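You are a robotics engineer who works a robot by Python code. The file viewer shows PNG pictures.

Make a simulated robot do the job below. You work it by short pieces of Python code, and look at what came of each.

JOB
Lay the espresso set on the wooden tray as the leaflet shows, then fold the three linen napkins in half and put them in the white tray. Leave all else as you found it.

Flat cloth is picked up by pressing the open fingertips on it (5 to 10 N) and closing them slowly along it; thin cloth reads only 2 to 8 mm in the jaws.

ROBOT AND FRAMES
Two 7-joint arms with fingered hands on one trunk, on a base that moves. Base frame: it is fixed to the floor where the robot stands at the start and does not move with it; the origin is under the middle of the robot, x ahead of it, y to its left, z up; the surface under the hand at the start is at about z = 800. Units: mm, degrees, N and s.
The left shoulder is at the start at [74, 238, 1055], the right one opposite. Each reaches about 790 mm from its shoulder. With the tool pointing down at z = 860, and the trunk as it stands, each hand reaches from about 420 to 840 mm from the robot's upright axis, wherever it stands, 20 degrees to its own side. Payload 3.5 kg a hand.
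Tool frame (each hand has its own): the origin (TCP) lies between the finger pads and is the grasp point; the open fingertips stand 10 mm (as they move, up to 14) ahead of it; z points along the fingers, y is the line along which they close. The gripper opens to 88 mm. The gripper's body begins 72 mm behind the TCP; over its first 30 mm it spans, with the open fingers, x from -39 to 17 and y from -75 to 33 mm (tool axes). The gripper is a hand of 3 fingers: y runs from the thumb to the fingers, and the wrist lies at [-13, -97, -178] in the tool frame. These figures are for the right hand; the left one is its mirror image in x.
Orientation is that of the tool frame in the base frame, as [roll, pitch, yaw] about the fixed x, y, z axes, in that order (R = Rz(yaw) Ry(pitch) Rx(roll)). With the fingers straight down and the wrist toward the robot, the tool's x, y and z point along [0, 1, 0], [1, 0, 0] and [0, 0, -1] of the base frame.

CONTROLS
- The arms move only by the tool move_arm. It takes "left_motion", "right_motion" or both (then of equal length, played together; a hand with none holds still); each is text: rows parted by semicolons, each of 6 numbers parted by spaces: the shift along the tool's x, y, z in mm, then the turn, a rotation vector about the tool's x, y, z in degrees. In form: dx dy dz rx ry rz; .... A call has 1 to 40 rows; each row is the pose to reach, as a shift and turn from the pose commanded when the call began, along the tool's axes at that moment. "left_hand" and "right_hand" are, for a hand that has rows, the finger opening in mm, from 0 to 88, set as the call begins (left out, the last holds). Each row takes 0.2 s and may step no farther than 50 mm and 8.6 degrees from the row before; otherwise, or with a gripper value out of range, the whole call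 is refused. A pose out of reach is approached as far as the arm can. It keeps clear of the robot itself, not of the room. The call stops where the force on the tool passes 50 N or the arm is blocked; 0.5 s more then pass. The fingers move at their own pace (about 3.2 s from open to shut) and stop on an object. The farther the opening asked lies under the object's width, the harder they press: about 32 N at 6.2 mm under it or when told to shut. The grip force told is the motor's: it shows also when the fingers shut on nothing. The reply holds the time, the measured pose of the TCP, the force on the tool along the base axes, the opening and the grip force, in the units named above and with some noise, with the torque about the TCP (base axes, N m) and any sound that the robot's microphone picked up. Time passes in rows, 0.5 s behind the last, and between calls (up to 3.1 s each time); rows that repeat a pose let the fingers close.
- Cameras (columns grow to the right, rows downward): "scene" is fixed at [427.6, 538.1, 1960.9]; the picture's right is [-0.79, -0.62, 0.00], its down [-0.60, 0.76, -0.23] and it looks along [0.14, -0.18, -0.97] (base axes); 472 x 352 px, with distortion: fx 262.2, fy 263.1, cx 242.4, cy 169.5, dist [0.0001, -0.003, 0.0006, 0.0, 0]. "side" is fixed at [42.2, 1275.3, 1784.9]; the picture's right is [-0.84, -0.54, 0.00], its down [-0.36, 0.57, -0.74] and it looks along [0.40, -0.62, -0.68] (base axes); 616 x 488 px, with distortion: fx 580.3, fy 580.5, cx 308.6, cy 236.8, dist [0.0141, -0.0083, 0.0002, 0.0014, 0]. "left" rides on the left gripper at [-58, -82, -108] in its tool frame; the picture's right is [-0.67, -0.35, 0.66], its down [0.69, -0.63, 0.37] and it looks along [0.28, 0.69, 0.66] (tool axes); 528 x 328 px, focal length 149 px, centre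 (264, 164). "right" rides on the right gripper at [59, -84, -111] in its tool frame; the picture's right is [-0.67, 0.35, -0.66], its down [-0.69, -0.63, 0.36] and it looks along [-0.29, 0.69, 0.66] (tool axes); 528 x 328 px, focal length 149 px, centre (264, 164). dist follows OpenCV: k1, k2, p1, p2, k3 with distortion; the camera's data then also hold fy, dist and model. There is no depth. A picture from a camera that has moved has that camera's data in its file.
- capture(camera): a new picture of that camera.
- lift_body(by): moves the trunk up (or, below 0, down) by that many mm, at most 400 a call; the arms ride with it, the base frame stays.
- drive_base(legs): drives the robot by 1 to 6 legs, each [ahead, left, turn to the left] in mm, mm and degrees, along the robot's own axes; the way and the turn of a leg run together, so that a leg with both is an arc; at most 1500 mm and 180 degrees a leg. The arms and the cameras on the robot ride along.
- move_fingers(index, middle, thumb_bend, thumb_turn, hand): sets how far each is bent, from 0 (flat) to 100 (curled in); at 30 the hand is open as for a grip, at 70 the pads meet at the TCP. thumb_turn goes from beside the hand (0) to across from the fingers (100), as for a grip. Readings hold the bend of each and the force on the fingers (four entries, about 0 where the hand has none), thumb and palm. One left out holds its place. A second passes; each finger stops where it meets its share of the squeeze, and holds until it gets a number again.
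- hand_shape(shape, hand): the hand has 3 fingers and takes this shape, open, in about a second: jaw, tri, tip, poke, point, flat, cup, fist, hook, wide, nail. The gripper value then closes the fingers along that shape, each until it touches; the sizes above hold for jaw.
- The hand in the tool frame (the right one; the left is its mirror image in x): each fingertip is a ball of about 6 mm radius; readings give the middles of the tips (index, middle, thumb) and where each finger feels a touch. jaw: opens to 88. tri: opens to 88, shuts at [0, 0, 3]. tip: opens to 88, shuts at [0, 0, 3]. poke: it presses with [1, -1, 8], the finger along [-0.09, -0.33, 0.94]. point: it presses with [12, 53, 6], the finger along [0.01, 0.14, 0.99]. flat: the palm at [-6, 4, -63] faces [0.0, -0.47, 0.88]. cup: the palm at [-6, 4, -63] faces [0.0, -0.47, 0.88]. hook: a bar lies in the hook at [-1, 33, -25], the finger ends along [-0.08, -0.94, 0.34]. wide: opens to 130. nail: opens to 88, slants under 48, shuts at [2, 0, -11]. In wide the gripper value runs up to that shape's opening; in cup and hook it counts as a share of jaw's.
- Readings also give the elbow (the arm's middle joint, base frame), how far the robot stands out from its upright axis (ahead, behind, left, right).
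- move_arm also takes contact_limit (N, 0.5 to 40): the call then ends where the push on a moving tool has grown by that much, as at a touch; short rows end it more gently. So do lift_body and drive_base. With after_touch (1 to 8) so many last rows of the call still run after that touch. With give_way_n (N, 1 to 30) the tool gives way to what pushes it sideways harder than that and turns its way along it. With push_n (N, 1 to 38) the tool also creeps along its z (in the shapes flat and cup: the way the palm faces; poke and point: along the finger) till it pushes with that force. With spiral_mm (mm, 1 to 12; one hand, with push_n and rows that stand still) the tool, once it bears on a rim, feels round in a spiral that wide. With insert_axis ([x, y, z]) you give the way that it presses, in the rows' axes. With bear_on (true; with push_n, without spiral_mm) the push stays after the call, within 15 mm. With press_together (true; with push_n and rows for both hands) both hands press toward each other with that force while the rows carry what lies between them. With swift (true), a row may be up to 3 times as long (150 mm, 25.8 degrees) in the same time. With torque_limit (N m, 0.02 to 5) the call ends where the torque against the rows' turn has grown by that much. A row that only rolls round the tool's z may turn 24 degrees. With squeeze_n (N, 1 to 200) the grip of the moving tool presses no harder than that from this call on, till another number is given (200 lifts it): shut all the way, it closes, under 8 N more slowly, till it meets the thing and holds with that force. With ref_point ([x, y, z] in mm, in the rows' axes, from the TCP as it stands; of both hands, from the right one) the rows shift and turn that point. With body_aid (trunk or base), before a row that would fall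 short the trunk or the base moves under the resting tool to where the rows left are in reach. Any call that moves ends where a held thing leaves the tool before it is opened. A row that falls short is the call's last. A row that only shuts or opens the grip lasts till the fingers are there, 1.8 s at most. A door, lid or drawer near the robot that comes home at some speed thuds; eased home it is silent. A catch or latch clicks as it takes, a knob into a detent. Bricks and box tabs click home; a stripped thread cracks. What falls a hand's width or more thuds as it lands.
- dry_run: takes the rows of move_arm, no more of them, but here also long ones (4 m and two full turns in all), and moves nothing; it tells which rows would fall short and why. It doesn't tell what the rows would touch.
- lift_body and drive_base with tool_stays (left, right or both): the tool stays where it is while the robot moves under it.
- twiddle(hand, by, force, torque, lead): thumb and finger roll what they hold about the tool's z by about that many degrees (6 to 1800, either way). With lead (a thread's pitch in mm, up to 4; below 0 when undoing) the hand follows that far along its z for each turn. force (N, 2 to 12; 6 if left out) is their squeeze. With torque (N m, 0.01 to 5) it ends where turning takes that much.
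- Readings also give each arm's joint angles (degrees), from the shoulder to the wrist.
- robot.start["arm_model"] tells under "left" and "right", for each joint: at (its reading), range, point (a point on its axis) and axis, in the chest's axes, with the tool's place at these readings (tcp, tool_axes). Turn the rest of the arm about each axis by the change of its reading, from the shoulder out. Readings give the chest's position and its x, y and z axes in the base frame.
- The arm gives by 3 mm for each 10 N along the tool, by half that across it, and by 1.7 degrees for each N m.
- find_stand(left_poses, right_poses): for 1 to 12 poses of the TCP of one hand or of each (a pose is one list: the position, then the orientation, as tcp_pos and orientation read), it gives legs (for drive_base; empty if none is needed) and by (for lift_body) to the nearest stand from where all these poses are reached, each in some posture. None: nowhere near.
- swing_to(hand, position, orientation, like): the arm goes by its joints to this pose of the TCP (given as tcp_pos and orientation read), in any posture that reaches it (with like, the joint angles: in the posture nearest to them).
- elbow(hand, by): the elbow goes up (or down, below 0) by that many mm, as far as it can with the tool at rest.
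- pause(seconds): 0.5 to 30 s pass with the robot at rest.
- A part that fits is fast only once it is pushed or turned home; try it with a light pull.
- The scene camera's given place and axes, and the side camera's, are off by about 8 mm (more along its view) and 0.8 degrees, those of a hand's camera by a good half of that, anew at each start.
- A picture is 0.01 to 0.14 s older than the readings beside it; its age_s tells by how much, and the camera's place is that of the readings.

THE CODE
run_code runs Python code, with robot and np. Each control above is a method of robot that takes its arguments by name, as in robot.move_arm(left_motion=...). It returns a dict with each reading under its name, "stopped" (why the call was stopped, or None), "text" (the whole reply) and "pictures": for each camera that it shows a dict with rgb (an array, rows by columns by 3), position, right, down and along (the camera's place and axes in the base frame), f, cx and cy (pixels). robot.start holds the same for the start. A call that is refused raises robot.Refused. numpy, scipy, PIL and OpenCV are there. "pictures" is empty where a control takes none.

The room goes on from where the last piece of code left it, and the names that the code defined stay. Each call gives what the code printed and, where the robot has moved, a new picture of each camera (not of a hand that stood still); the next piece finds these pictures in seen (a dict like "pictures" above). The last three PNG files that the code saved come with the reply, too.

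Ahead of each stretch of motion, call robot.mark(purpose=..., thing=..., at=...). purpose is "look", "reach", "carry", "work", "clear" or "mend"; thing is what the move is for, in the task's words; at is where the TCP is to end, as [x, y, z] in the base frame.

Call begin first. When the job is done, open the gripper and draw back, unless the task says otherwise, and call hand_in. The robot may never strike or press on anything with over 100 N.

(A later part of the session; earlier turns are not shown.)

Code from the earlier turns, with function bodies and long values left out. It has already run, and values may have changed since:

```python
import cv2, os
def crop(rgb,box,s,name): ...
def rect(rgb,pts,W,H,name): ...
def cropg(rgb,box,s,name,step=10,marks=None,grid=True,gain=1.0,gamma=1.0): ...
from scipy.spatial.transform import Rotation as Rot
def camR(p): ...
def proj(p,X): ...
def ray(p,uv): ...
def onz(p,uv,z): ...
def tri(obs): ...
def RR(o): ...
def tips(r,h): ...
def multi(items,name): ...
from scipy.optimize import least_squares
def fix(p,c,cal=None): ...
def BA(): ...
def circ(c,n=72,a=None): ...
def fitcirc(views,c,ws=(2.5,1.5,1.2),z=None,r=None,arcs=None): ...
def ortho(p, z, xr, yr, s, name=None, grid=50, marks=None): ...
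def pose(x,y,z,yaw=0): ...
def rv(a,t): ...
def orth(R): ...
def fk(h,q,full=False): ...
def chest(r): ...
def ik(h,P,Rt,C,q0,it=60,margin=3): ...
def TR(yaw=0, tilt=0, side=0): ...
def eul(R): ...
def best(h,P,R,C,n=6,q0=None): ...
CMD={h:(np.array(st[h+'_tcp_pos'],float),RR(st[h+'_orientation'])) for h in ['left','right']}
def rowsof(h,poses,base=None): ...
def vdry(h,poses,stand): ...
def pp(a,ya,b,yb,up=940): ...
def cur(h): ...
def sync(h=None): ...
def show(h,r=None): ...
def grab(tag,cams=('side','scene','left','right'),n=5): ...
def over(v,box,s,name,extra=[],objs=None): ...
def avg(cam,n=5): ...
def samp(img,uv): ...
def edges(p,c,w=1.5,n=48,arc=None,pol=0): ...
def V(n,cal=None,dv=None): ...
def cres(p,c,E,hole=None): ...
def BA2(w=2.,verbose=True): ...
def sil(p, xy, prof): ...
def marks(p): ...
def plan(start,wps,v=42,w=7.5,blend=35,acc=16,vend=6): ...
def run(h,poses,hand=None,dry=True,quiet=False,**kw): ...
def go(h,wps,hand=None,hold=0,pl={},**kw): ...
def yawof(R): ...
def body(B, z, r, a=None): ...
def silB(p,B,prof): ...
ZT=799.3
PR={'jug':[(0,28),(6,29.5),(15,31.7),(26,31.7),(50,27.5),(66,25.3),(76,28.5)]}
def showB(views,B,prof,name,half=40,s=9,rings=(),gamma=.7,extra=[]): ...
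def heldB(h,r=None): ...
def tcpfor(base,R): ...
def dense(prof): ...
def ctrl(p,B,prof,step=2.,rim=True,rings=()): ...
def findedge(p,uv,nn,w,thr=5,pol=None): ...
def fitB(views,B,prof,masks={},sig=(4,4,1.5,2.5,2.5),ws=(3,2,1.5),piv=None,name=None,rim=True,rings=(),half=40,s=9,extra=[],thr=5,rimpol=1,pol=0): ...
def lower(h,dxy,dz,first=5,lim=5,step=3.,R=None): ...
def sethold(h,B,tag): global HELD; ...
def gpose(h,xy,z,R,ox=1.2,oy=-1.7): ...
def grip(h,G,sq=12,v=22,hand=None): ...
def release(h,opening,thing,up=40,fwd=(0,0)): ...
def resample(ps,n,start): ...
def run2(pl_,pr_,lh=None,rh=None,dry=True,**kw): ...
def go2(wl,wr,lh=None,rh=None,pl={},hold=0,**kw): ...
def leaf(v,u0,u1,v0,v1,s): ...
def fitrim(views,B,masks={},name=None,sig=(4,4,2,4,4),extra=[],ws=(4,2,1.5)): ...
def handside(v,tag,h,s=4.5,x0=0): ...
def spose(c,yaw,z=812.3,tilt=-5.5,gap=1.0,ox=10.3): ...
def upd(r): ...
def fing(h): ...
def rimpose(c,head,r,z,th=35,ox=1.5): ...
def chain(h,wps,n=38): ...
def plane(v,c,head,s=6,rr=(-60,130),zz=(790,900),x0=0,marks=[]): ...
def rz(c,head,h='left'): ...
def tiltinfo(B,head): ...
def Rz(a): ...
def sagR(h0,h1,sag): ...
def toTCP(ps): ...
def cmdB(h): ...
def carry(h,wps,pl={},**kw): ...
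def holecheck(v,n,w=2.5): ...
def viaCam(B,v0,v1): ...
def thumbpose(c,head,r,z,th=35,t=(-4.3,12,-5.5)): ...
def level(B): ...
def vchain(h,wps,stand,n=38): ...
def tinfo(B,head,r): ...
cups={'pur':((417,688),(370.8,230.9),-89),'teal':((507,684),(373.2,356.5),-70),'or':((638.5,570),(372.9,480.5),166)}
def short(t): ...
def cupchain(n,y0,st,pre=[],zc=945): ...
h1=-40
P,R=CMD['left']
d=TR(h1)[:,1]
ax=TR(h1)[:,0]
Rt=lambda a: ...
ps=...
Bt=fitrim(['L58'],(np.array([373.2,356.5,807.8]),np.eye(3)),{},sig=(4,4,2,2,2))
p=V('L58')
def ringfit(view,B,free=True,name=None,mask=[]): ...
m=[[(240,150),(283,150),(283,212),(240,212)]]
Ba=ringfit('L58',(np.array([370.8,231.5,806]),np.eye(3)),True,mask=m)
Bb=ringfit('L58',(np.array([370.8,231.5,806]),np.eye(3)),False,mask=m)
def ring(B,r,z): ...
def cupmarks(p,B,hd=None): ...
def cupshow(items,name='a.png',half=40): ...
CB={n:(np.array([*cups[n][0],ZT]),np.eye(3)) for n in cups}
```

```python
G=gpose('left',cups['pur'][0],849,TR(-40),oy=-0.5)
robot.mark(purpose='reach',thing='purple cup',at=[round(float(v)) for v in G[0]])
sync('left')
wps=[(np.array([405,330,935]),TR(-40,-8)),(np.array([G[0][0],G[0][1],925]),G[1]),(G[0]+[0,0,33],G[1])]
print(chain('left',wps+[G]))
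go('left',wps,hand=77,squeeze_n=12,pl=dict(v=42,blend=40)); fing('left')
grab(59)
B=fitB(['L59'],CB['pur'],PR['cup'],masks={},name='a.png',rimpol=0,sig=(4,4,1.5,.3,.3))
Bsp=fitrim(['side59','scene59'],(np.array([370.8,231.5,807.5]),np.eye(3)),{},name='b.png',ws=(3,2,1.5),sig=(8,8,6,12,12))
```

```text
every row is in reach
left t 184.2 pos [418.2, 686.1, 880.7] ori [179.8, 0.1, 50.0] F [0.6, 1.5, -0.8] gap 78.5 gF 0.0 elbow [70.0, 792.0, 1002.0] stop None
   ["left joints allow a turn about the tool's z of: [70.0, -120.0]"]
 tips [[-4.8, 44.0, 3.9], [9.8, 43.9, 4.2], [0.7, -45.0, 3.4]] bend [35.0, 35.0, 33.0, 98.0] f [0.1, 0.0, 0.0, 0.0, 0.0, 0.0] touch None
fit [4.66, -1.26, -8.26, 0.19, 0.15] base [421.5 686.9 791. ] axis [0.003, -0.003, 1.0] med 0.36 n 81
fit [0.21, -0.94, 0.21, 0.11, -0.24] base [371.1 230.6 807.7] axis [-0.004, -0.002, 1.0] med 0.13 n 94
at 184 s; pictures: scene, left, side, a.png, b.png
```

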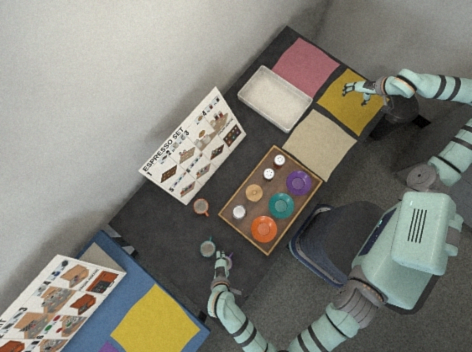

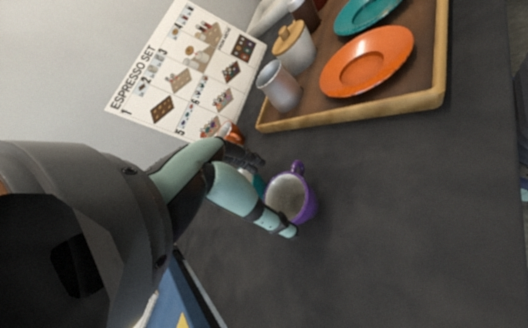

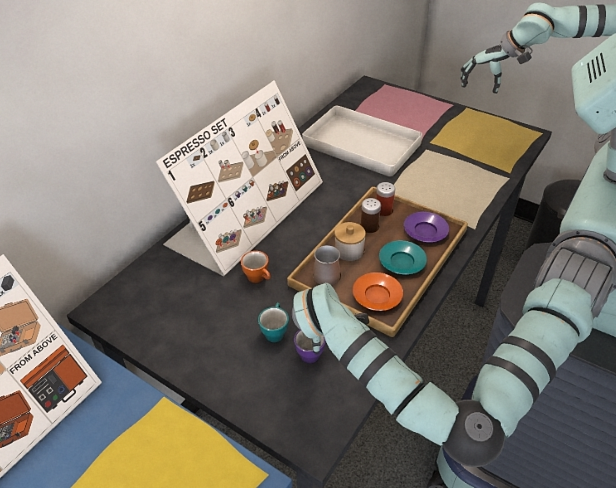

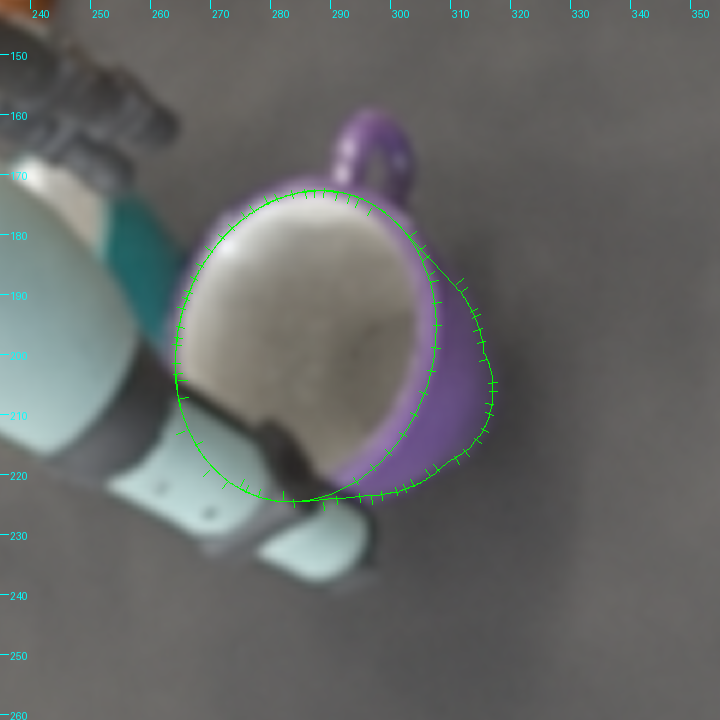

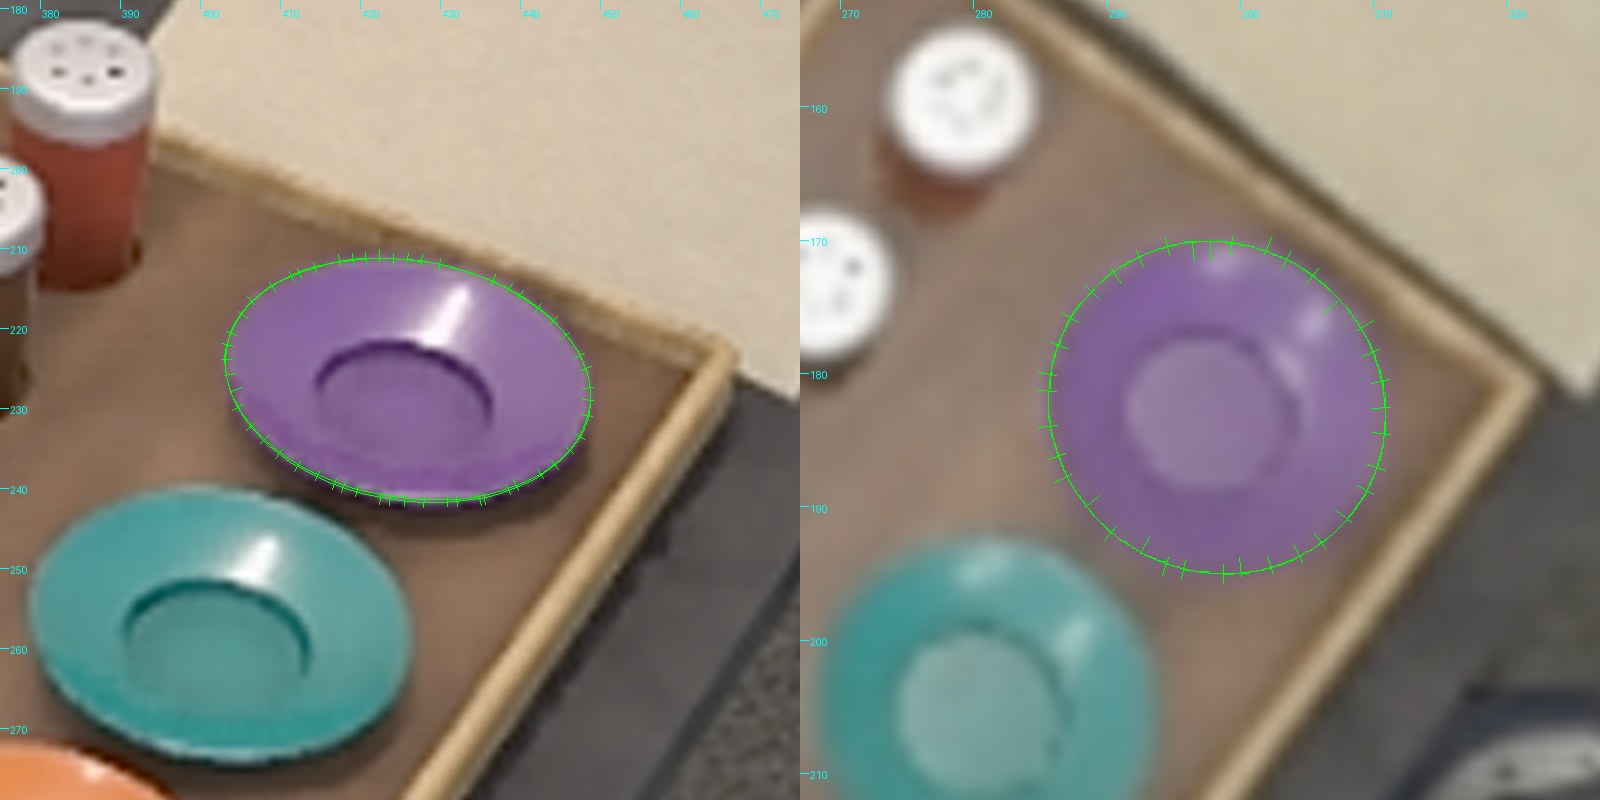

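```python
from scipy.ndimage import map_coordinates, gaussian_filter
def chan(rgb,col):
    f=rgb.astype(float)+8; s=f.sum(2)/3
    if col=='pur': x=(f[...,2]-f[...,1])/s+0.4*(f[...,0]-f[...,1])/s
    elif col=='teal': x=(f[...,1]+f[...,2]-2*f[...,0])/2/s
    else: x=(f[...,0]-f[...,2])/s
    return gaussian_filter(x,.5)
def edge1(img,uv,N,w,sign):
    t=np.arange(-w,w+.01,.1); Pq=uv[:,None]+N[:,None]*t[None,:,None]
    v=map_coordinates(img,[Pq[...,1],Pq[...,0]],order=3,mode='nearest'); g=np.gradient(v,axis=1)*10*sign
    i=g.argmax(1); return uv+N*t[i][:,None],(i>0)&(i<len(t)-1),g.max(1)
def inpoly(uv,masks):
    ok=np.ones(len(uv),bool)
    for poly in masks: ok&=np.array([cv2.pointPolygonTest(np.float32(poly),(float(u),float(v)),False)<0 for u,v in uv])
    return ok
CUP=dict(ri=28.2,zi=56.)
def fitcup(views,B,col,masks={},sig=(5,5,1,.5,.5),freer=False,name=None,hd=None):
    a=np.linspace(0,2*np.pi,72,endpoint=False); piv=np.array([0,0,CUP['zi']])
    def model(x):
        R=Rot.from_rotvec(np.radians([x[3],x[4],0])).as_matrix()@B[1]; b=B[0]+B[1]@piv+x[:3]-R@piv; r=CUP['ri']+x[5]
        return b,R,b+np.c_[r*np.cos(a),r*np.sin(a),np.full(len(a),CUP['zi'])]@R.T
    x=np.zeros(6); sg=np.r_[sig,3 if freer else .01]
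    for w in (3.5,2,1.5):
        E=[]
        for v in views:
            p=V(v); uv=proj(p,model(x)[2]); t=np.roll(uv,-1,0)-np.roll(uv,1,0); N=np.c_[t[:,1],-t[:,0]]; N/=np.linalg.norm(N,axis=1)[:,None]
            if (N*(uv-uv.mean(0))).sum()<0: N=-N
            e,ok,g=edge1(chan(p['rgb'],col),uv,N,w if v[0] in 'LR' else w*.6,1); ok&=(g>0.025)&inpoly(uv,masks.get(v,[])); E.append((p,N,e,ok))
        res=lambda x: np.concatenate([((proj(p,model(x)[2])-e)*N).sum(1)[ok]/.4 for p,N,e,ok in E]+[x/sg])
        so=least_squares(res,x,loss='soft_l1'); x=so.x
    b,R,X=model(x); print('cup',np.round(x,2).tolist(),'base',b,'axis',np.round(R[:,2],3).tolist(),'med',round(np.median(np.abs(so.fun))*.4,2),'n',len(so.fun))
    if name:
        it=[]
        for v,(p,N,e,ok) in zip(views,E):
            c_=proj(p,b+R[:,2]*35)[0].astype(int); hh=int(40*(1.4 if v[0] in 'LR' else .45 if v.startswith('scene') else .75))
            it.append((p['rgb'],(c_[0]-hh,c_[1]-hh,c_[0]+hh,c_[1]+hh),(260 if len(views)>2 else 380)/hh,dict(marks=cupmarks(p,(b,R),hd)+[np.array([q-n*.6,q+n*.6]) for q,n in zip(e[ok],N[ok])],gamma=.7)))
        multi(it,name)
    return b,R
TH59=[[(240,190),(266,204),(283,209),(293,222),(300,240),(240,240)]]
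B=fitcup(['L50','L52','L53','side58'],CB['pur'],'pur',sig=(5,5,4,.01,.01),freer=True,name='a.png')
B=fitcup(['L50','L52','L53','side58'],CB['teal'],'teal',sig=(5,5,4,.01,.01),freer=True,name='b.png')
B=fitcup(['L59'],CB['pur'],'pur',masks={'L59':TH59},sig=(5,5,.5,.01,.01),freer=True,name='c.png')
```

```text
cup [-0.23, -1.49, -0.24, 0.0, -0.0, 0.01] base [416.8 686.5 799.1] axis [-0.0, -0.0, 1.0] med 0.18 n 287
cup [-0.12, -0.51, -0.5, 0.0, -0.0, 0.19] base [506.9 683.5 798.8] axis [-0.0, -0.0, 1.0] med 0.11 n 284
cup [0.43, -1.72, 0.01, -0.0, 0.0, 0.06] base [417.4 686.3 799.3] axis [0.0, 0.0, 1.0] med 0.11 n 58
at 184 s; pictures: c.png
```

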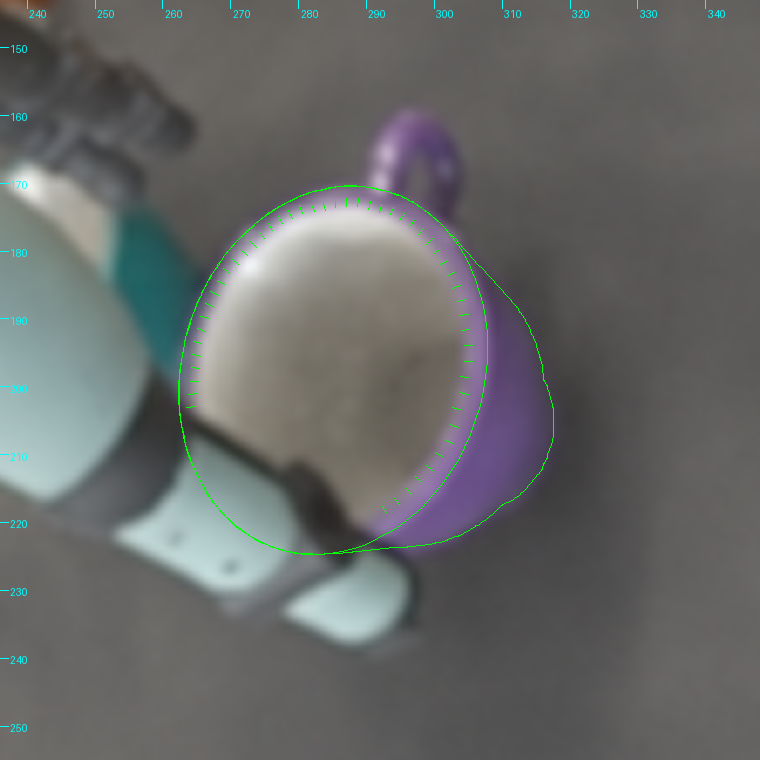

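```python
G=gpose('left',B[0],848,TR(-40),oy=-0.5)
grip('left',G,12)
robot.mark(purpose='carry',thing='purple cup',at=[372,231,863])
grab(60,('left','side'))
def cupmarks(p,B,hd=None):
    m=silB(p,B,PR['cup'])+[proj(p,ring(B,PR['cup'][-1][1],PR['cup'][-1][0]))]
    if hd is not None:
        u=np.array([np.cos(np.radians(hd)),np.sin(np.radians(hd)),0]); t=np.radians(np.linspace(-130,130,30))
        m.append(proj(p,B[0]+np.array([(39+11.5*np.cos(a))*u+[0,0,38+11.5*np.sin(a)] for a in t])@B[1].T))
    return m
TH60=[[(235,175),(262,190),(283,196),(292,208),(295,230),(235,230)]]
B=fitcup(['L60'],B,'pur',masks={'L60':TH60},sig=(5,5,1,2,2),name='a.png',hd=-89.5)
```

```text
left t 185.2 pos [416.8, 684.7, 847.3] ori [179.8, 0.1, 50.0] F [0.5, 1.3, -0.1] gap 78.5 gF 0.1 elbow [66.0, 787.0, 981.0] stop None
   ["left joints allow a turn about the tool's z of: [80.0, -120.0]"]
left t 187.5 pos [416.6, 685.3, 847.3] ori [179.8, 0.1, 50.0] F [0.7, 1.4, -0.4] gap 53.7 gF 12.0 elbow [65.0, 787.0, 982.0] stop None
   ['left_mean force: [0.71, 1.38, -0.32]', 'left_touch: [[-4.8, 25.1, 3.2], [7.6, 26.2, 3.2], [0.0, -31.7, 1.1]]', 'right_mean force: [-0.37, -0.58, -0.38]', "left joints allow a turn about the tool's z of: [80.0, -120.0]"]
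[[-5.1, 30.5, 3.2], [8.7, 29.4, 3.0], [0.2, -35.8, 2.7]] [6.8, 3.6, 0.1, 0.1, 10.7, 0.0]
cup [-0.73, 1.14, 0.1, -1.73, -0.32, 0.0] base [417.  685.7 799.4] axis [-0.006, 0.03, 1.0] med 0.09 n 40
at 188 s; pictures: scene, left, side, a.png
```

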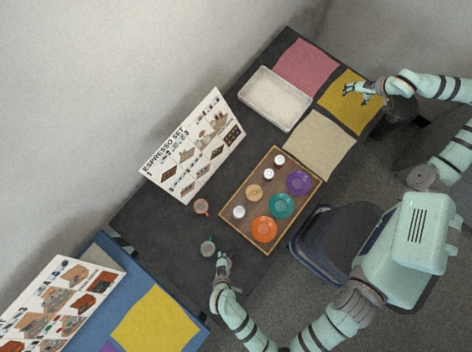

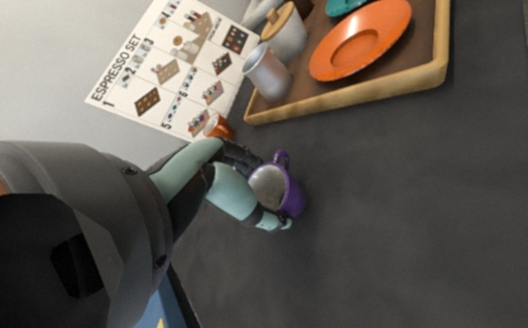

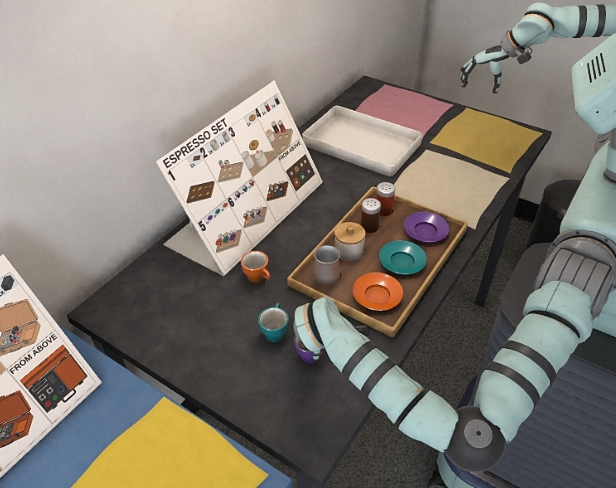

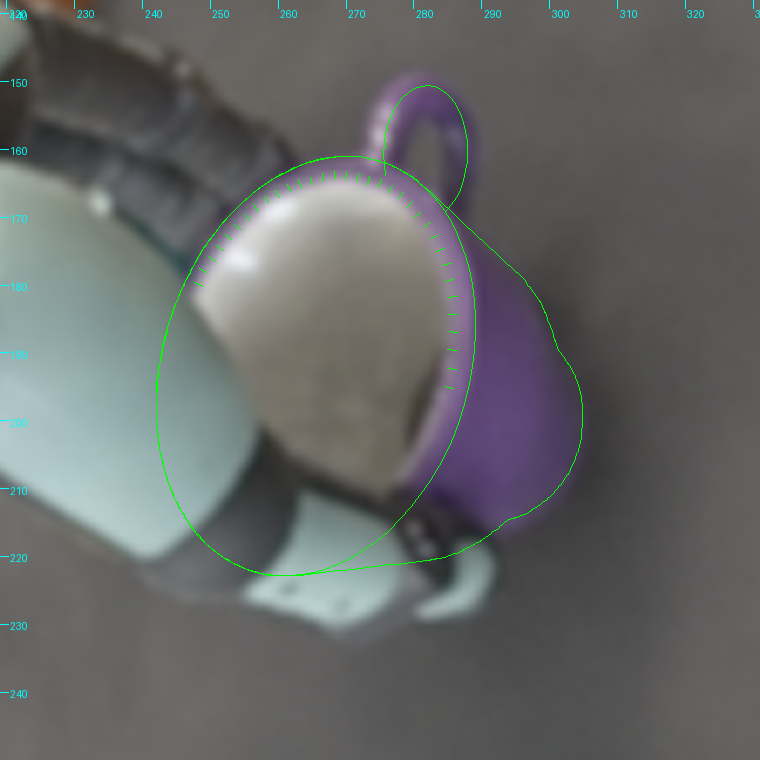

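```python
Bc=(np.array([417.0,686.6,ZT]),np.eye(3)); sethold('left',Bc,60); sync('left')
S={'pur':np.array([371.1,230.6]),'teal':np.array([373.2,356.5]),'or':np.array([372.9,480.5])}
Rn=Rz(-1.2)
carry('left',[(Bc[0]+[0,0,68],np.eye(3)),(np.r_[S['pur'],866],Rn),(np.r_[S['pur'],826],Rn)],pl=dict(v=36,acc=10,blend=32,vend=5)); fing('left')
grab(61)
B=fitcup(['L61','side61'],heldB('left'),'pur',masks={'L61':TH60},sig=(3,3,1.5,2,2),name='a.png',hd=-89.5)
Bt=fitrim(['L61'],(np.array([*S['pur'],807.7]),np.eye(3)),{'L61':[[(200,130),(262,140),(295,145),(310,200),(300,235),(200,260)]]},sig=(4,4,2,.3,.3),name='b.png')
```

```text
rows 20
left t 192.5 pos [370.2, 229.2, 872.9] ori [-179.9, 0.2, 48.8] F [0.6, 0.3, -2.1] gap 53.4 gF 12.3 elbow [310.0, 579.0, 972.0] stop None
   ['left_touch: [[-5.1, 25.5, 3.4], [8.6, 26.0, 2.0], [-0.6, -32.1, 1.0]]', "left joints allow a turn about the tool's z of: [140.0, -50.0]"]
 tips [[-5.1, 30.5, 3.2], [8.7, 29.4, 3.0], [0.2, -35.8, 2.7]] bend [48.0, 48.0, 44.0, 99.0] f [6.9, 3.7, 0.0, 0.0, 10.6, 0.1] touch [[-5.1, 25.5, 3.4], [8.6, 26.0, 2.0], [-0.6, -32.1, 1.0]]
cup [-2.76, 1.89, 2.77, 0.14, -0.67, -0.0] base [368.3 232.6 827.7] axis [-0.007, -0.005, 1.0] med 0.19 n 56
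fit [0.01, 0.62, -1.83, -0.53, -0.13] base [371.2 231.  805.9] axis [-0.002, 0.009, 1.0] med 0.16 n 75
at 193 s; pictures: scene, left, side, a.png, b.png
```

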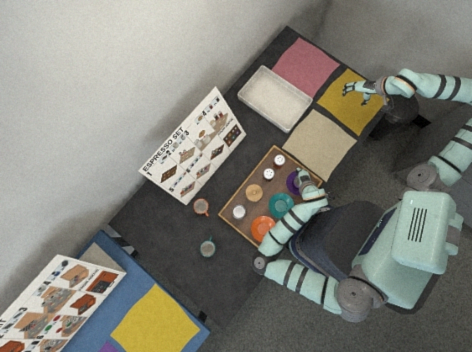

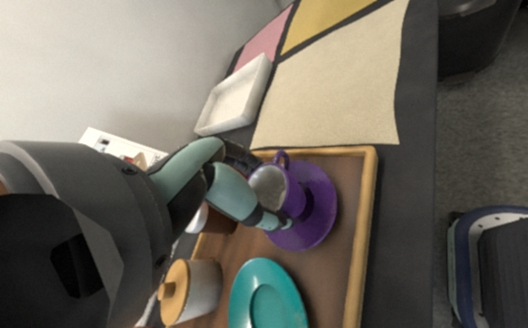

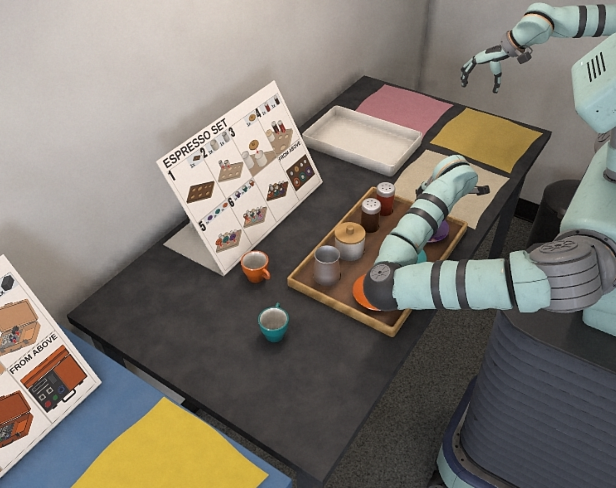

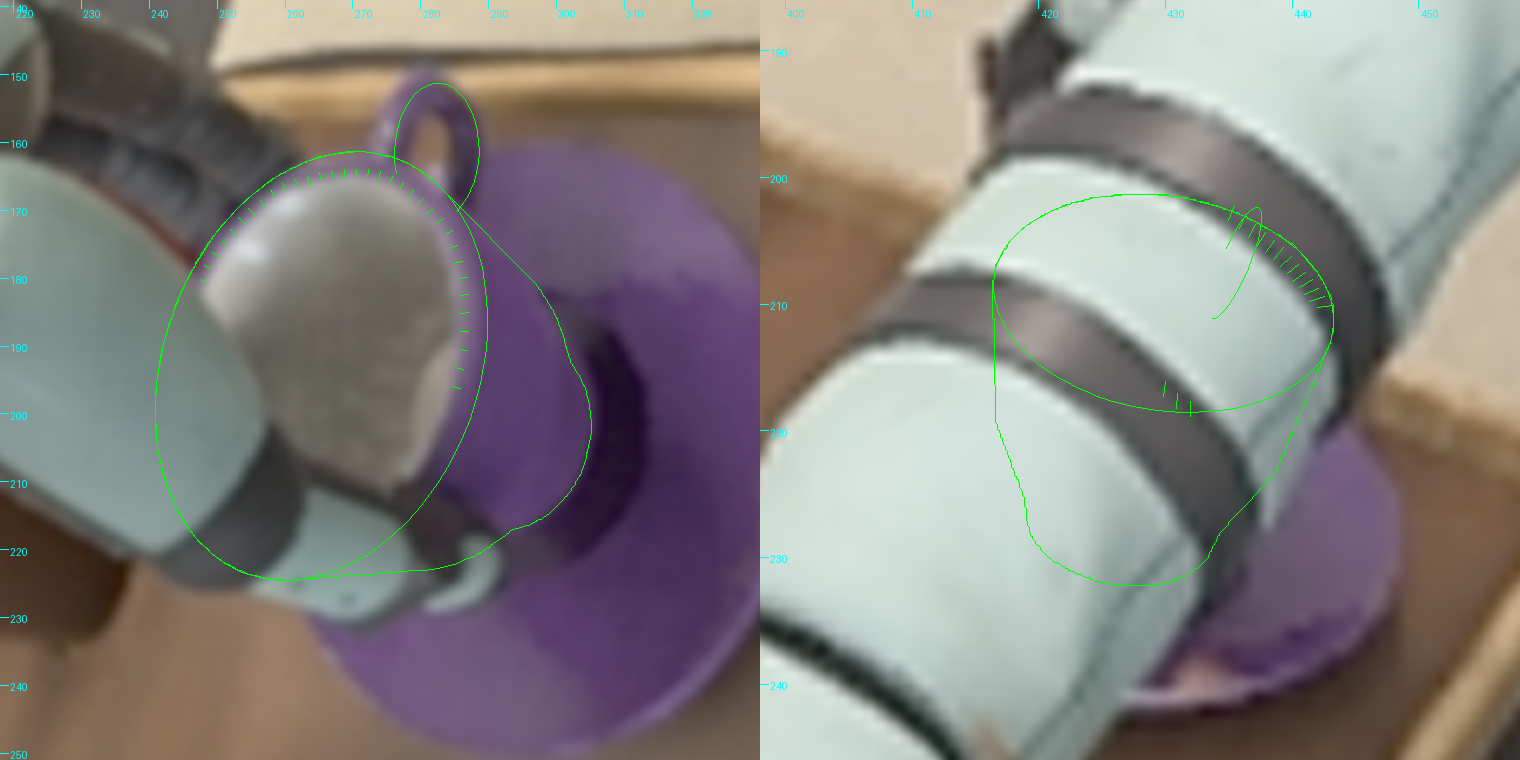

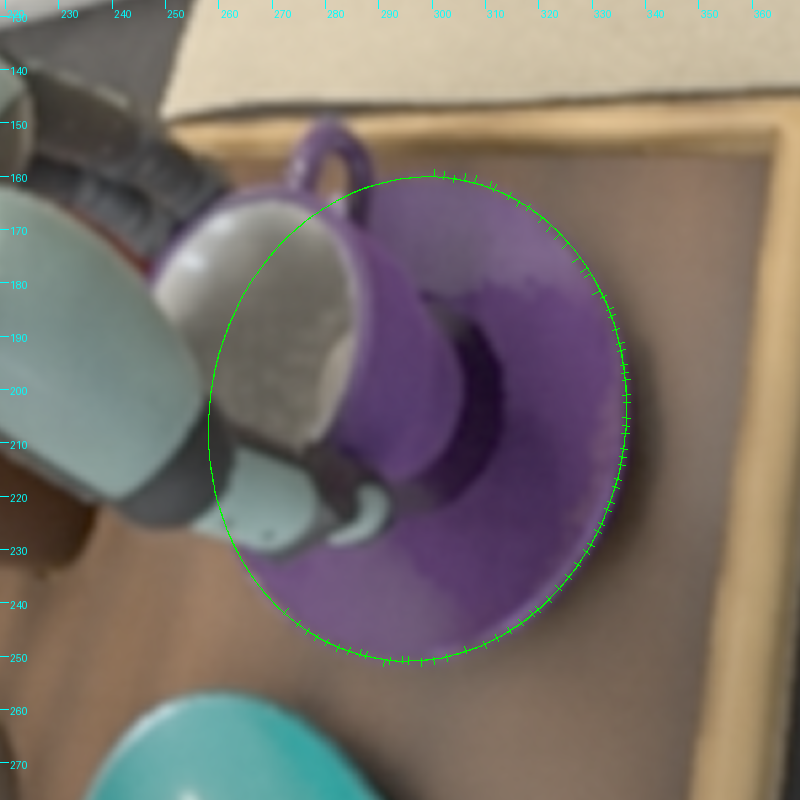

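```python
B=fitcup(['L61'],heldB('left'),'pur',masks={'L61':TH60},sig=(3,3,.7,1,1))
lower('left',(0,0.2),14.5,first=5,step=2.5)
print(heldB('left')[0])
```

```text
cup [-0.35, 0.95, 0.08, 0.0, -1.71, 0.0] base [371.7 231.5 825. ] axis [-0.025, -0.002, 1.0] med 0.11 n 41
left t 194.3 pos [370.3, 229.8, 860.5] ori [-179.9, 0.2, 48.8] F [0.3, -1.0, -0.7] gap 53.0 gF 11.8 elbow [306.0, 581.0, 963.0] stop stopped in row 5 (left hand): the force on the tool changed by as much as was asked; the commanded pose now lies on the row's line, as far along as the tool got
   ['left_touch: [[-4.6, 25.9, 2.9], [8.3, 25.6, 2.0], [-0.3, -31.6, 0.7]]', "left joints allow a turn about the tool's z of: [140.0, -50.0]", "stopped in row 5 (left hand): the force on the tool changed by as much as was asked; the commanded pose now lies on the row's line, as far along as the tool got"]
[[-5.1, 30.5, 3.2], [8.7, 29.4, 3.0], [0.2, -35.8, 2.7]] [[-4.6, 25.9, 2.9], [8.3, 25.6, 2.0], [-0.3, -31.6, 0.7]]
[370.5 231.2 812.5]
at 194 s; pictures: scene, left, side
```

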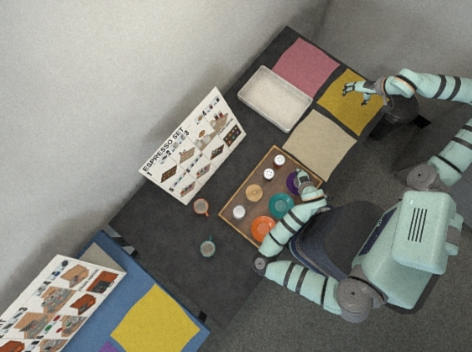

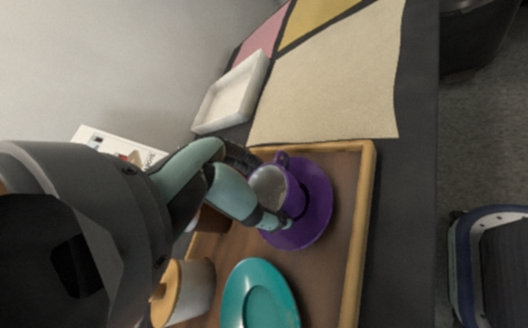

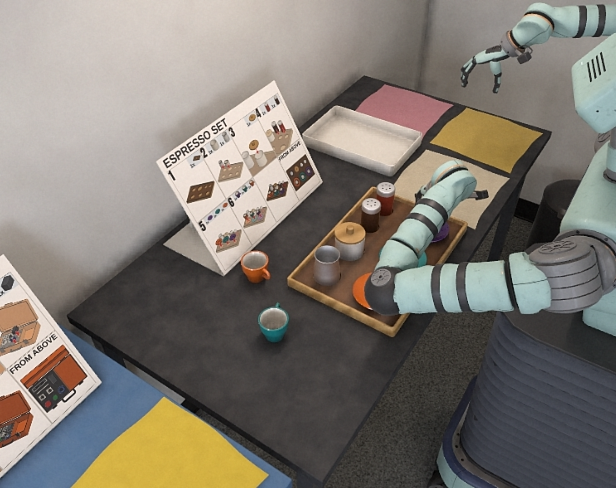

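```python
release('left',77,'purple cup',up=0)
P,R=CMD['left']
G=gpose('left',(506.9,683.5),848,TR(-10),oy=-0.5)
wps=[(P+[0,0,65],R),(np.array([430,520,935]),TR(-22)),(G[0]+[0,0,80],G[1]),(G[0]+[0,0,33],G[1])]
print(chain('left',wps+[G]))
robot.mark(purpose='reach',thing='teal cup',at=[round(float(v)) for v in G[0]])
go('left',wps,pl=dict(v=42,blend=32,acc=13)); fing('left')
grab(62)
B=fitcup(['L62'],CB['teal'],'teal',masks={'L62':TH59},sig=(5,5,.7,.01,.01),name='a.png',hd=-67)
Bpc=fitcup(['side62','scene62'],(np.r_[S['pur'],813.],np.eye(3)),'pur',sig=(5,5,3,3,3),name='b.png',hd=-90.7)
```

```text
['left_mean force: [0.31, -0.88, -1.02]', 'right_mean force: [-1.82, 0.07, 0.11]', "left joints allow a turn about the tool's z of: [140.0, -50.0]"]
every row is in reach
left t 199.7 pos [508.0, 682.8, 881.8] ori [179.9, -0.1, 80.1] F [0.4, -0.7, -0.9] gap 76.3 gF 0.2 elbow [135.0, 780.0, 1022.0] stop None
   ["left joints allow a turn about the tool's z of: [100.0, -100.0]"]
 tips [[-5.1, 44.4, 3.9], [8.6, 43.9, 2.4], [0.9, -44.3, 3.0]] bend [35.0, 35.0, 35.0, 98.0] f [0.0, 0.0, 0.0, 0.1, 0.0, 0.1] touch None
cup [-0.46, -0.88, 0.66, -0.0, -0.0, 0.0] base [506.5 683.1 800. ] axis [-0.0, 0.0, 1.0] med 0.19 n 57
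cup [-0.86, 0.49, -2.15, -1.82, 0.7, 0.0] base [369.6 229.3 810.9] axis [0.012, 0.032, 0.999] med 0.23 n 135
at 200 s; pictures: scene, left, side, a.png, b.png
```

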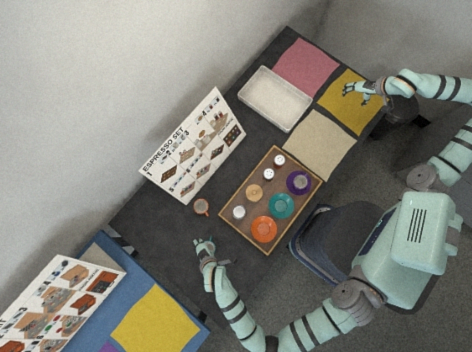

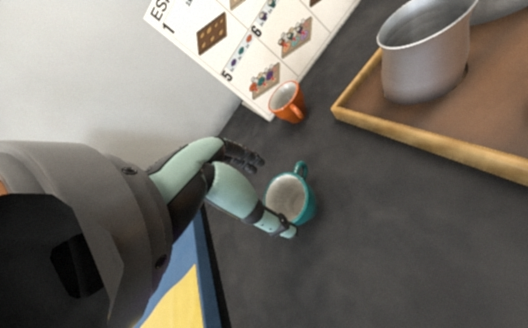

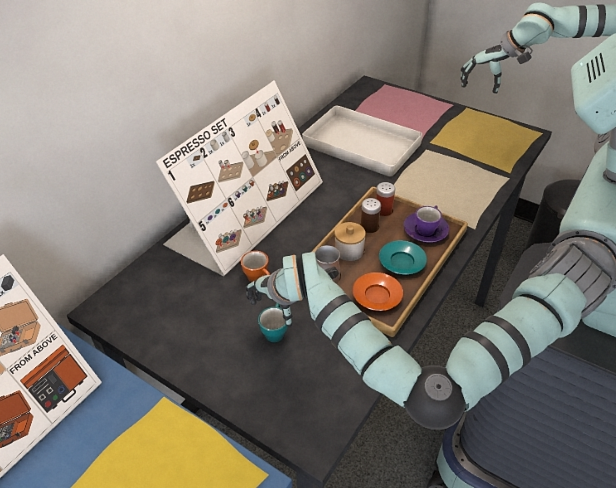

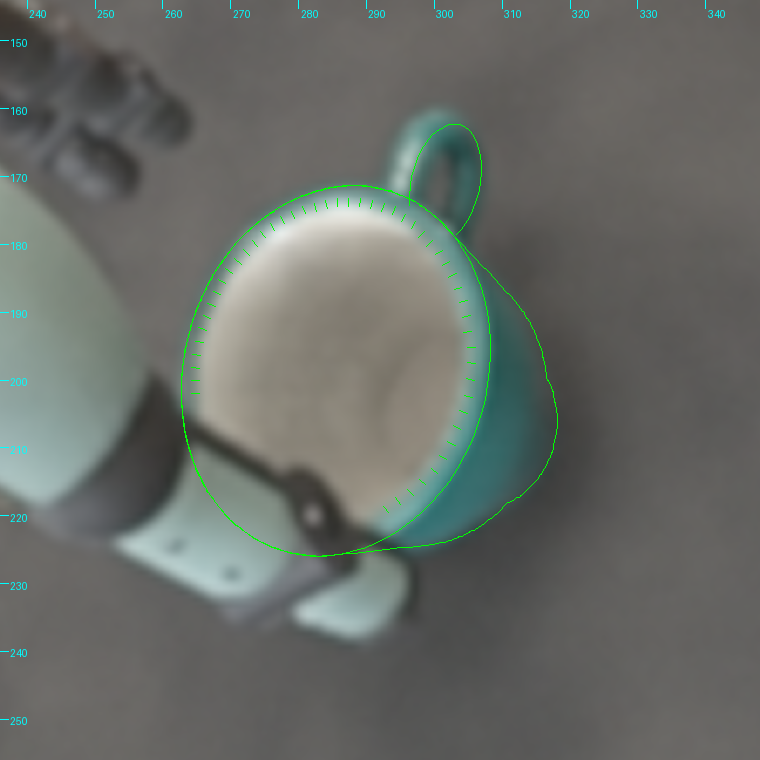

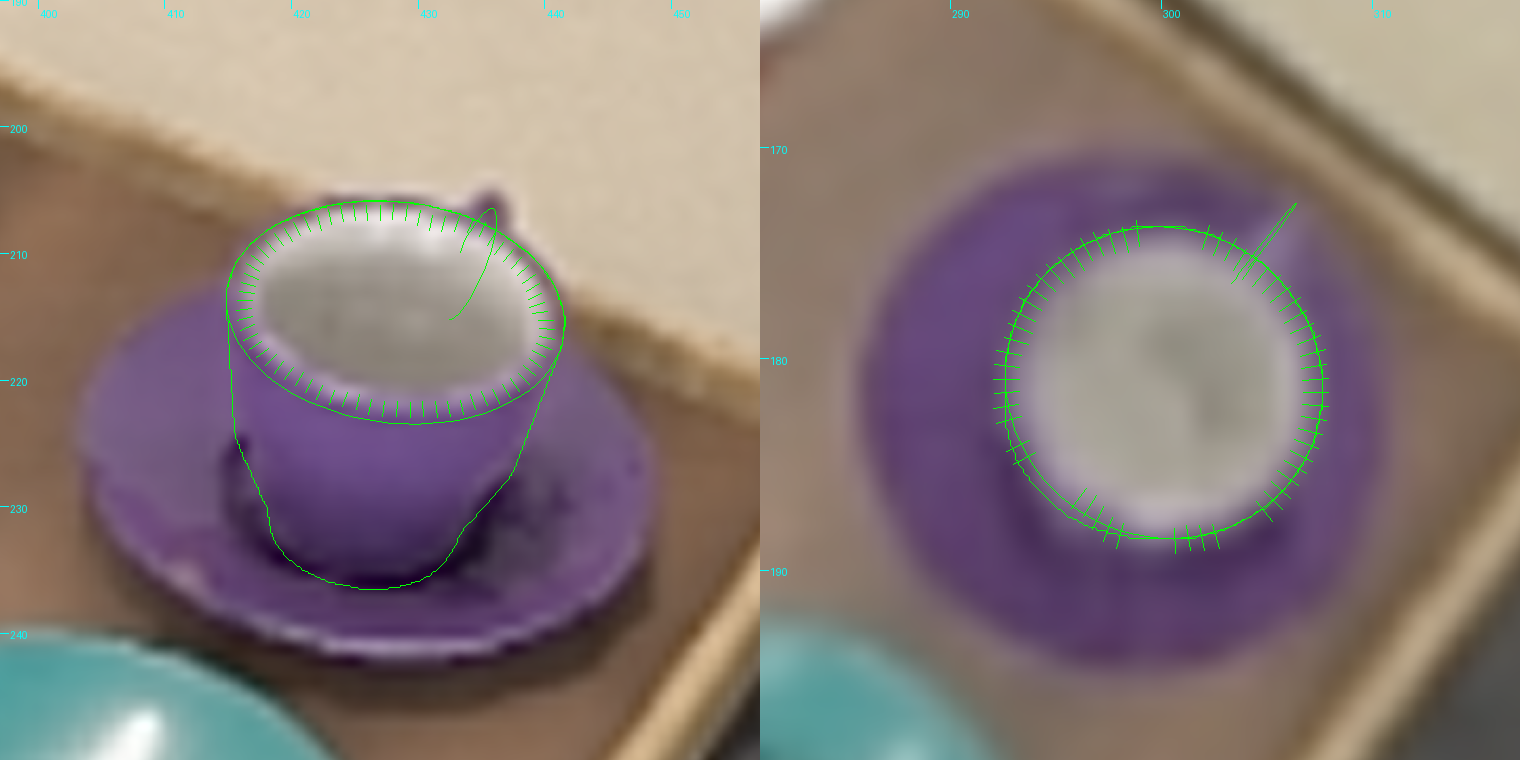

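```python
G=gpose('left',B[0],848,TR(-10),oy=-1.0)
grip('left',G,12)
grab(63,('left',))
B=fitcup(['L63'],(np.r_[B[0][:2],ZT],np.eye(3)),'teal',masks={'L63':TH60},sig=(5,5,.5,1,1),name='a.png',hd=-65)
```

```text
left t 200.7 pos [506.7, 681.5, 848.0] ori [179.9, -0.1, 80.1] F [-1.1, 0.3, 0.1] gap 76.3 gF 0.0 elbow [132.0, 778.0, 1005.0] stop None
   ["left joints allow a turn about the tool's z of: [110.0, -100.0]"]
left t 202.4 pos [506.6, 681.6, 848.1] ori [179.9, -0.1, 80.1] F [-1.4, 0.0, 0.1] gap 53.7 gF 12.4 elbow [132.0, 778.0, 1005.0] stop None
   ['left_mean force: [-1.1, 0.17, 0.07]', 'left_touch: [[-4.0, 27.8, 2.6], [8.8, 26.3, 2.3], [0.6, -29.1, 1.8]]', 'right_mean force: [-1.0, 0.31, -0.42]', "left joints allow a turn about the tool's z of: [110.0, -100.0]"]
[[-5.7, 31.2, 2.7], [9.4, 30.8, 3.5], [-1.0, -34.8, 3.6]] [6.8, 4.2, 0.0, 0.0, 10.9, 0.0]
cup [0.38, 0.84, 0.03, -1.05, -1.63, 0.0] base [508.5 682.9 799.4] axis [-0.028, 0.018, 0.999] med 0.13 n 39
at 202 s; pictures: scene, left, side, a.png
```

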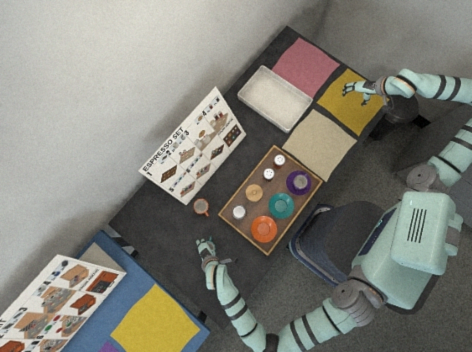

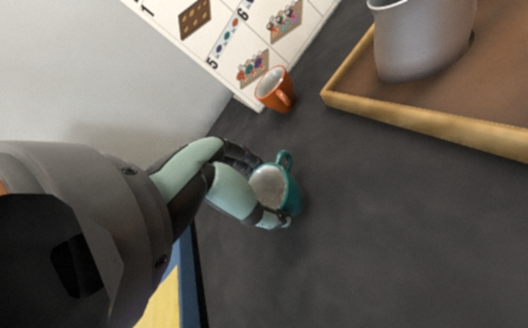

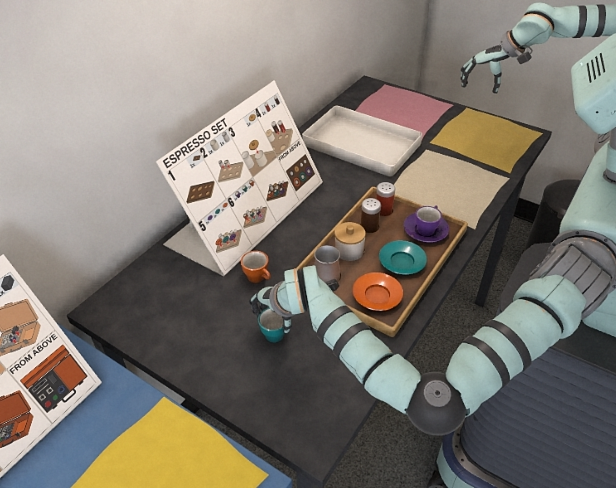

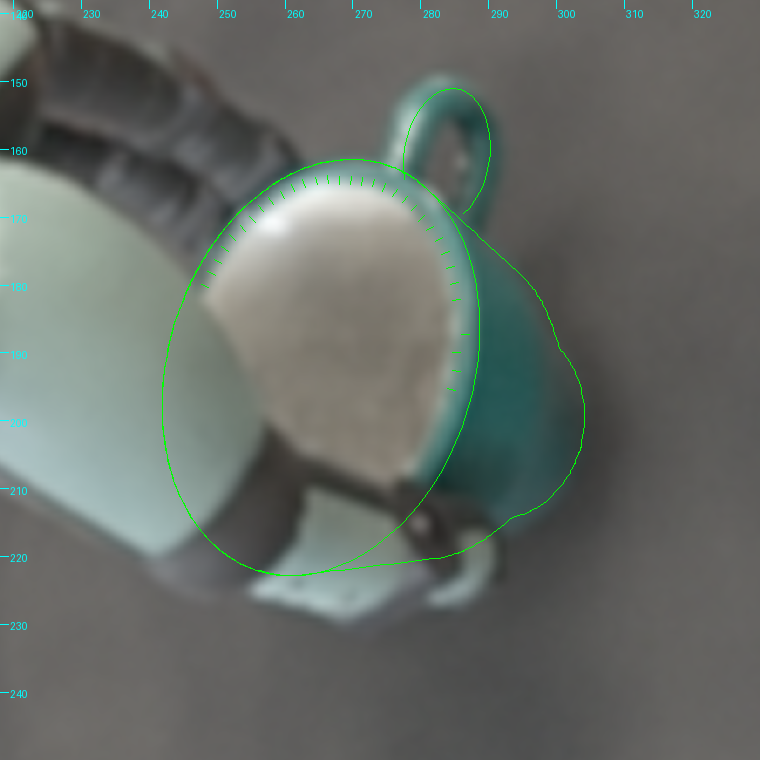

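```python
Bc=(np.array([506.9,683.6,ZT]),np.eye(3)); sethold('left',Bc,63); sync('left')
robot.mark(purpose='carry',thing='teal cup',at=[373,356,861])
Rn=Rz(-26.5)
carry('left',[(Bc[0]+[-4,0,68],np.eye(3)),(np.array([405,560,868]),Rz(-12)),(np.r_[S['teal'],866],Rn),(np.r_[S['teal'],825],Rn)],pl=dict(v=36,acc=10,blend=32,vend=5)); fing('left')
grab(64,('left',))
B=fitcup(['L64'],heldB('left'),'teal',masks={'L64':TH60},sig=(3,3,.7,1,1),name='a.png',hd=-64.2)
Bt=fitrim(['L64'],(np.array([*S['teal'],807.7]),np.eye(3)),{'L64':[[(200,130),(262,140),(295,145),(310,200),(300,235),(200,260)]]},sig=(4,4,2,.3,.3))
```

```text
rows 18
left t 206.5 pos [371.1, 355.3, 873.8] ori [-179.8, -0.1, 53.4] F [-0.4, 0.8, -1.2] gap 51.5 gF 12.4 elbow [244.0, 695.0, 976.0] stop None
   ['left_touch: [[-4.7, 27.8, 2.7], [8.8, 26.7, 3.7], [0.0, -29.8, 2.2]]', "left joints allow a turn about the tool's z of: [130.0, -50.0]"]
 tips [[-5.7, 31.2, 2.7], [9.1, 30.1, 2.1], [-1.0, -34.8, 3.6]] bend [47.0, 47.0, 46.0, 99.0] f [6.9, 4.1, 0.1, 0.0, 10.9, 0.0] touch [[-4.7, 27.8, 2.7], [8.8, 26.7, 3.7], [0.0, -29.8, 2.2]]
cup [-0.41, 0.55, -0.04, -0.58, -0.84, -0.0] base [372.5 357.1 825. ] axis [-0.01, 0.007, 1.0] med 0.22 n 41
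fit [-0.26, 0.94, -1.68, -0.22, -0.22] base [373.  357.4 806. ] axis [-0.004, 0.004, 1.0] med 0.11 n 76
at 206 s; pictures: scene, left, side, a.png
```

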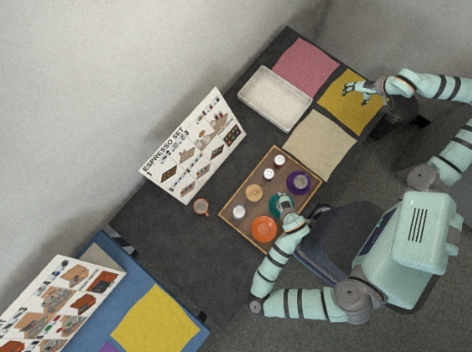

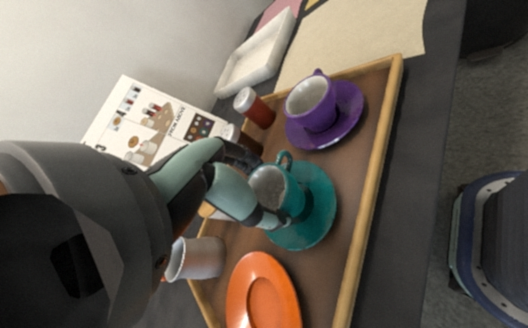

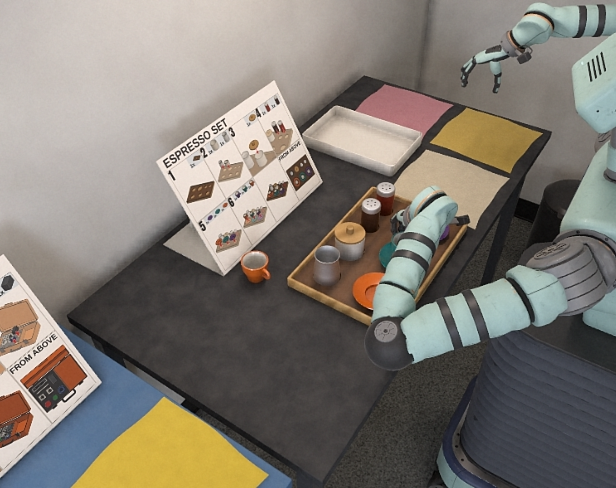

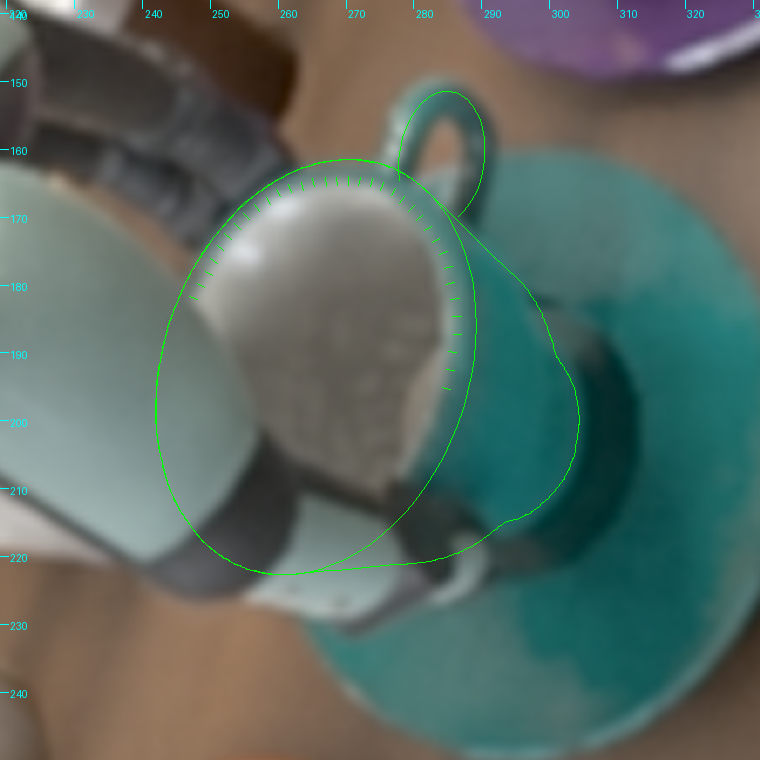

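```python
lower('left',(0.3,0.2),15,first=5,step=2.5); print(heldB('left')[0])
release('left',77,'teal cup',up=0)
P,R=CMD['left']
for y0_ in (-55,-60,-63,-66,-70):
    y1=y0_+104.3
    G=gpose('left',(638.5,570),848,TR(y0_),oy=-1.0)
    wps=[(P+[0,0,72],R),(G[0]+[0,0,85],G[1]),G,(G[0]+[0,0,70],G[1]),(np.array([500,600,922]),TR(y0_+50)),(np.r_[S['or'],915],TR(y1)),(np.r_[S['or'],859],TR(y1))]
    print(y0_,short(chain('left',wps)))
```

```text
left t 208.3 pos [371.1, 354.9, 861.5] ori [-179.8, 0.0, 53.4] F [0.9, 0.2, 0.4] gap 51.7 gF 12.3 elbow [240.0, 694.0, 968.0] stop stopped in row 5 (left hand): the force on the tool changed by as much as was asked; the commanded pose now lies on the row's line, as far along as the tool got
   ['left_touch: [[-3.7, 26.5, 2.7], [8.8, 26.9, 2.6], [0.2, -31.1, 1.4]]', "left joints allow a turn about the tool's z of: [140.0, -50.0]", "stopped in row 5 (left hand): the force on the tool changed by as much as was asked; the commanded pose now lies on the row's line, as far along as the tool got"]
[[-5.7, 31.2, 2.7], [9.1, 30.1, 2.1], [-0.2, -34.4, 2.7]] [[-3.7, 26.5, 2.7], [8.8, 26.9, 2.6], [0.2, -31.1, 1.4]]
[372.  356.6 812.7]
   ['left_mean force: [0.84, 0.17, 0.85]', 'right_mean force: [-1.01, 0.54, 0.19]', "left joints allow a turn about the tool's z of: [140.0, -50.0]"]
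-55 r29 joint 3, 7 at its end  5.0/0.0
-60 r30 joint 7 at its end  13.0/0.0
-63 r31 joint 7 at its end  4.0/0.0
-66 r12 the arm is stretched 7.0/0.0
-70 r11 the arm is stretched 5.0/0.0
at 210 s; pictures: scene, left, side
```

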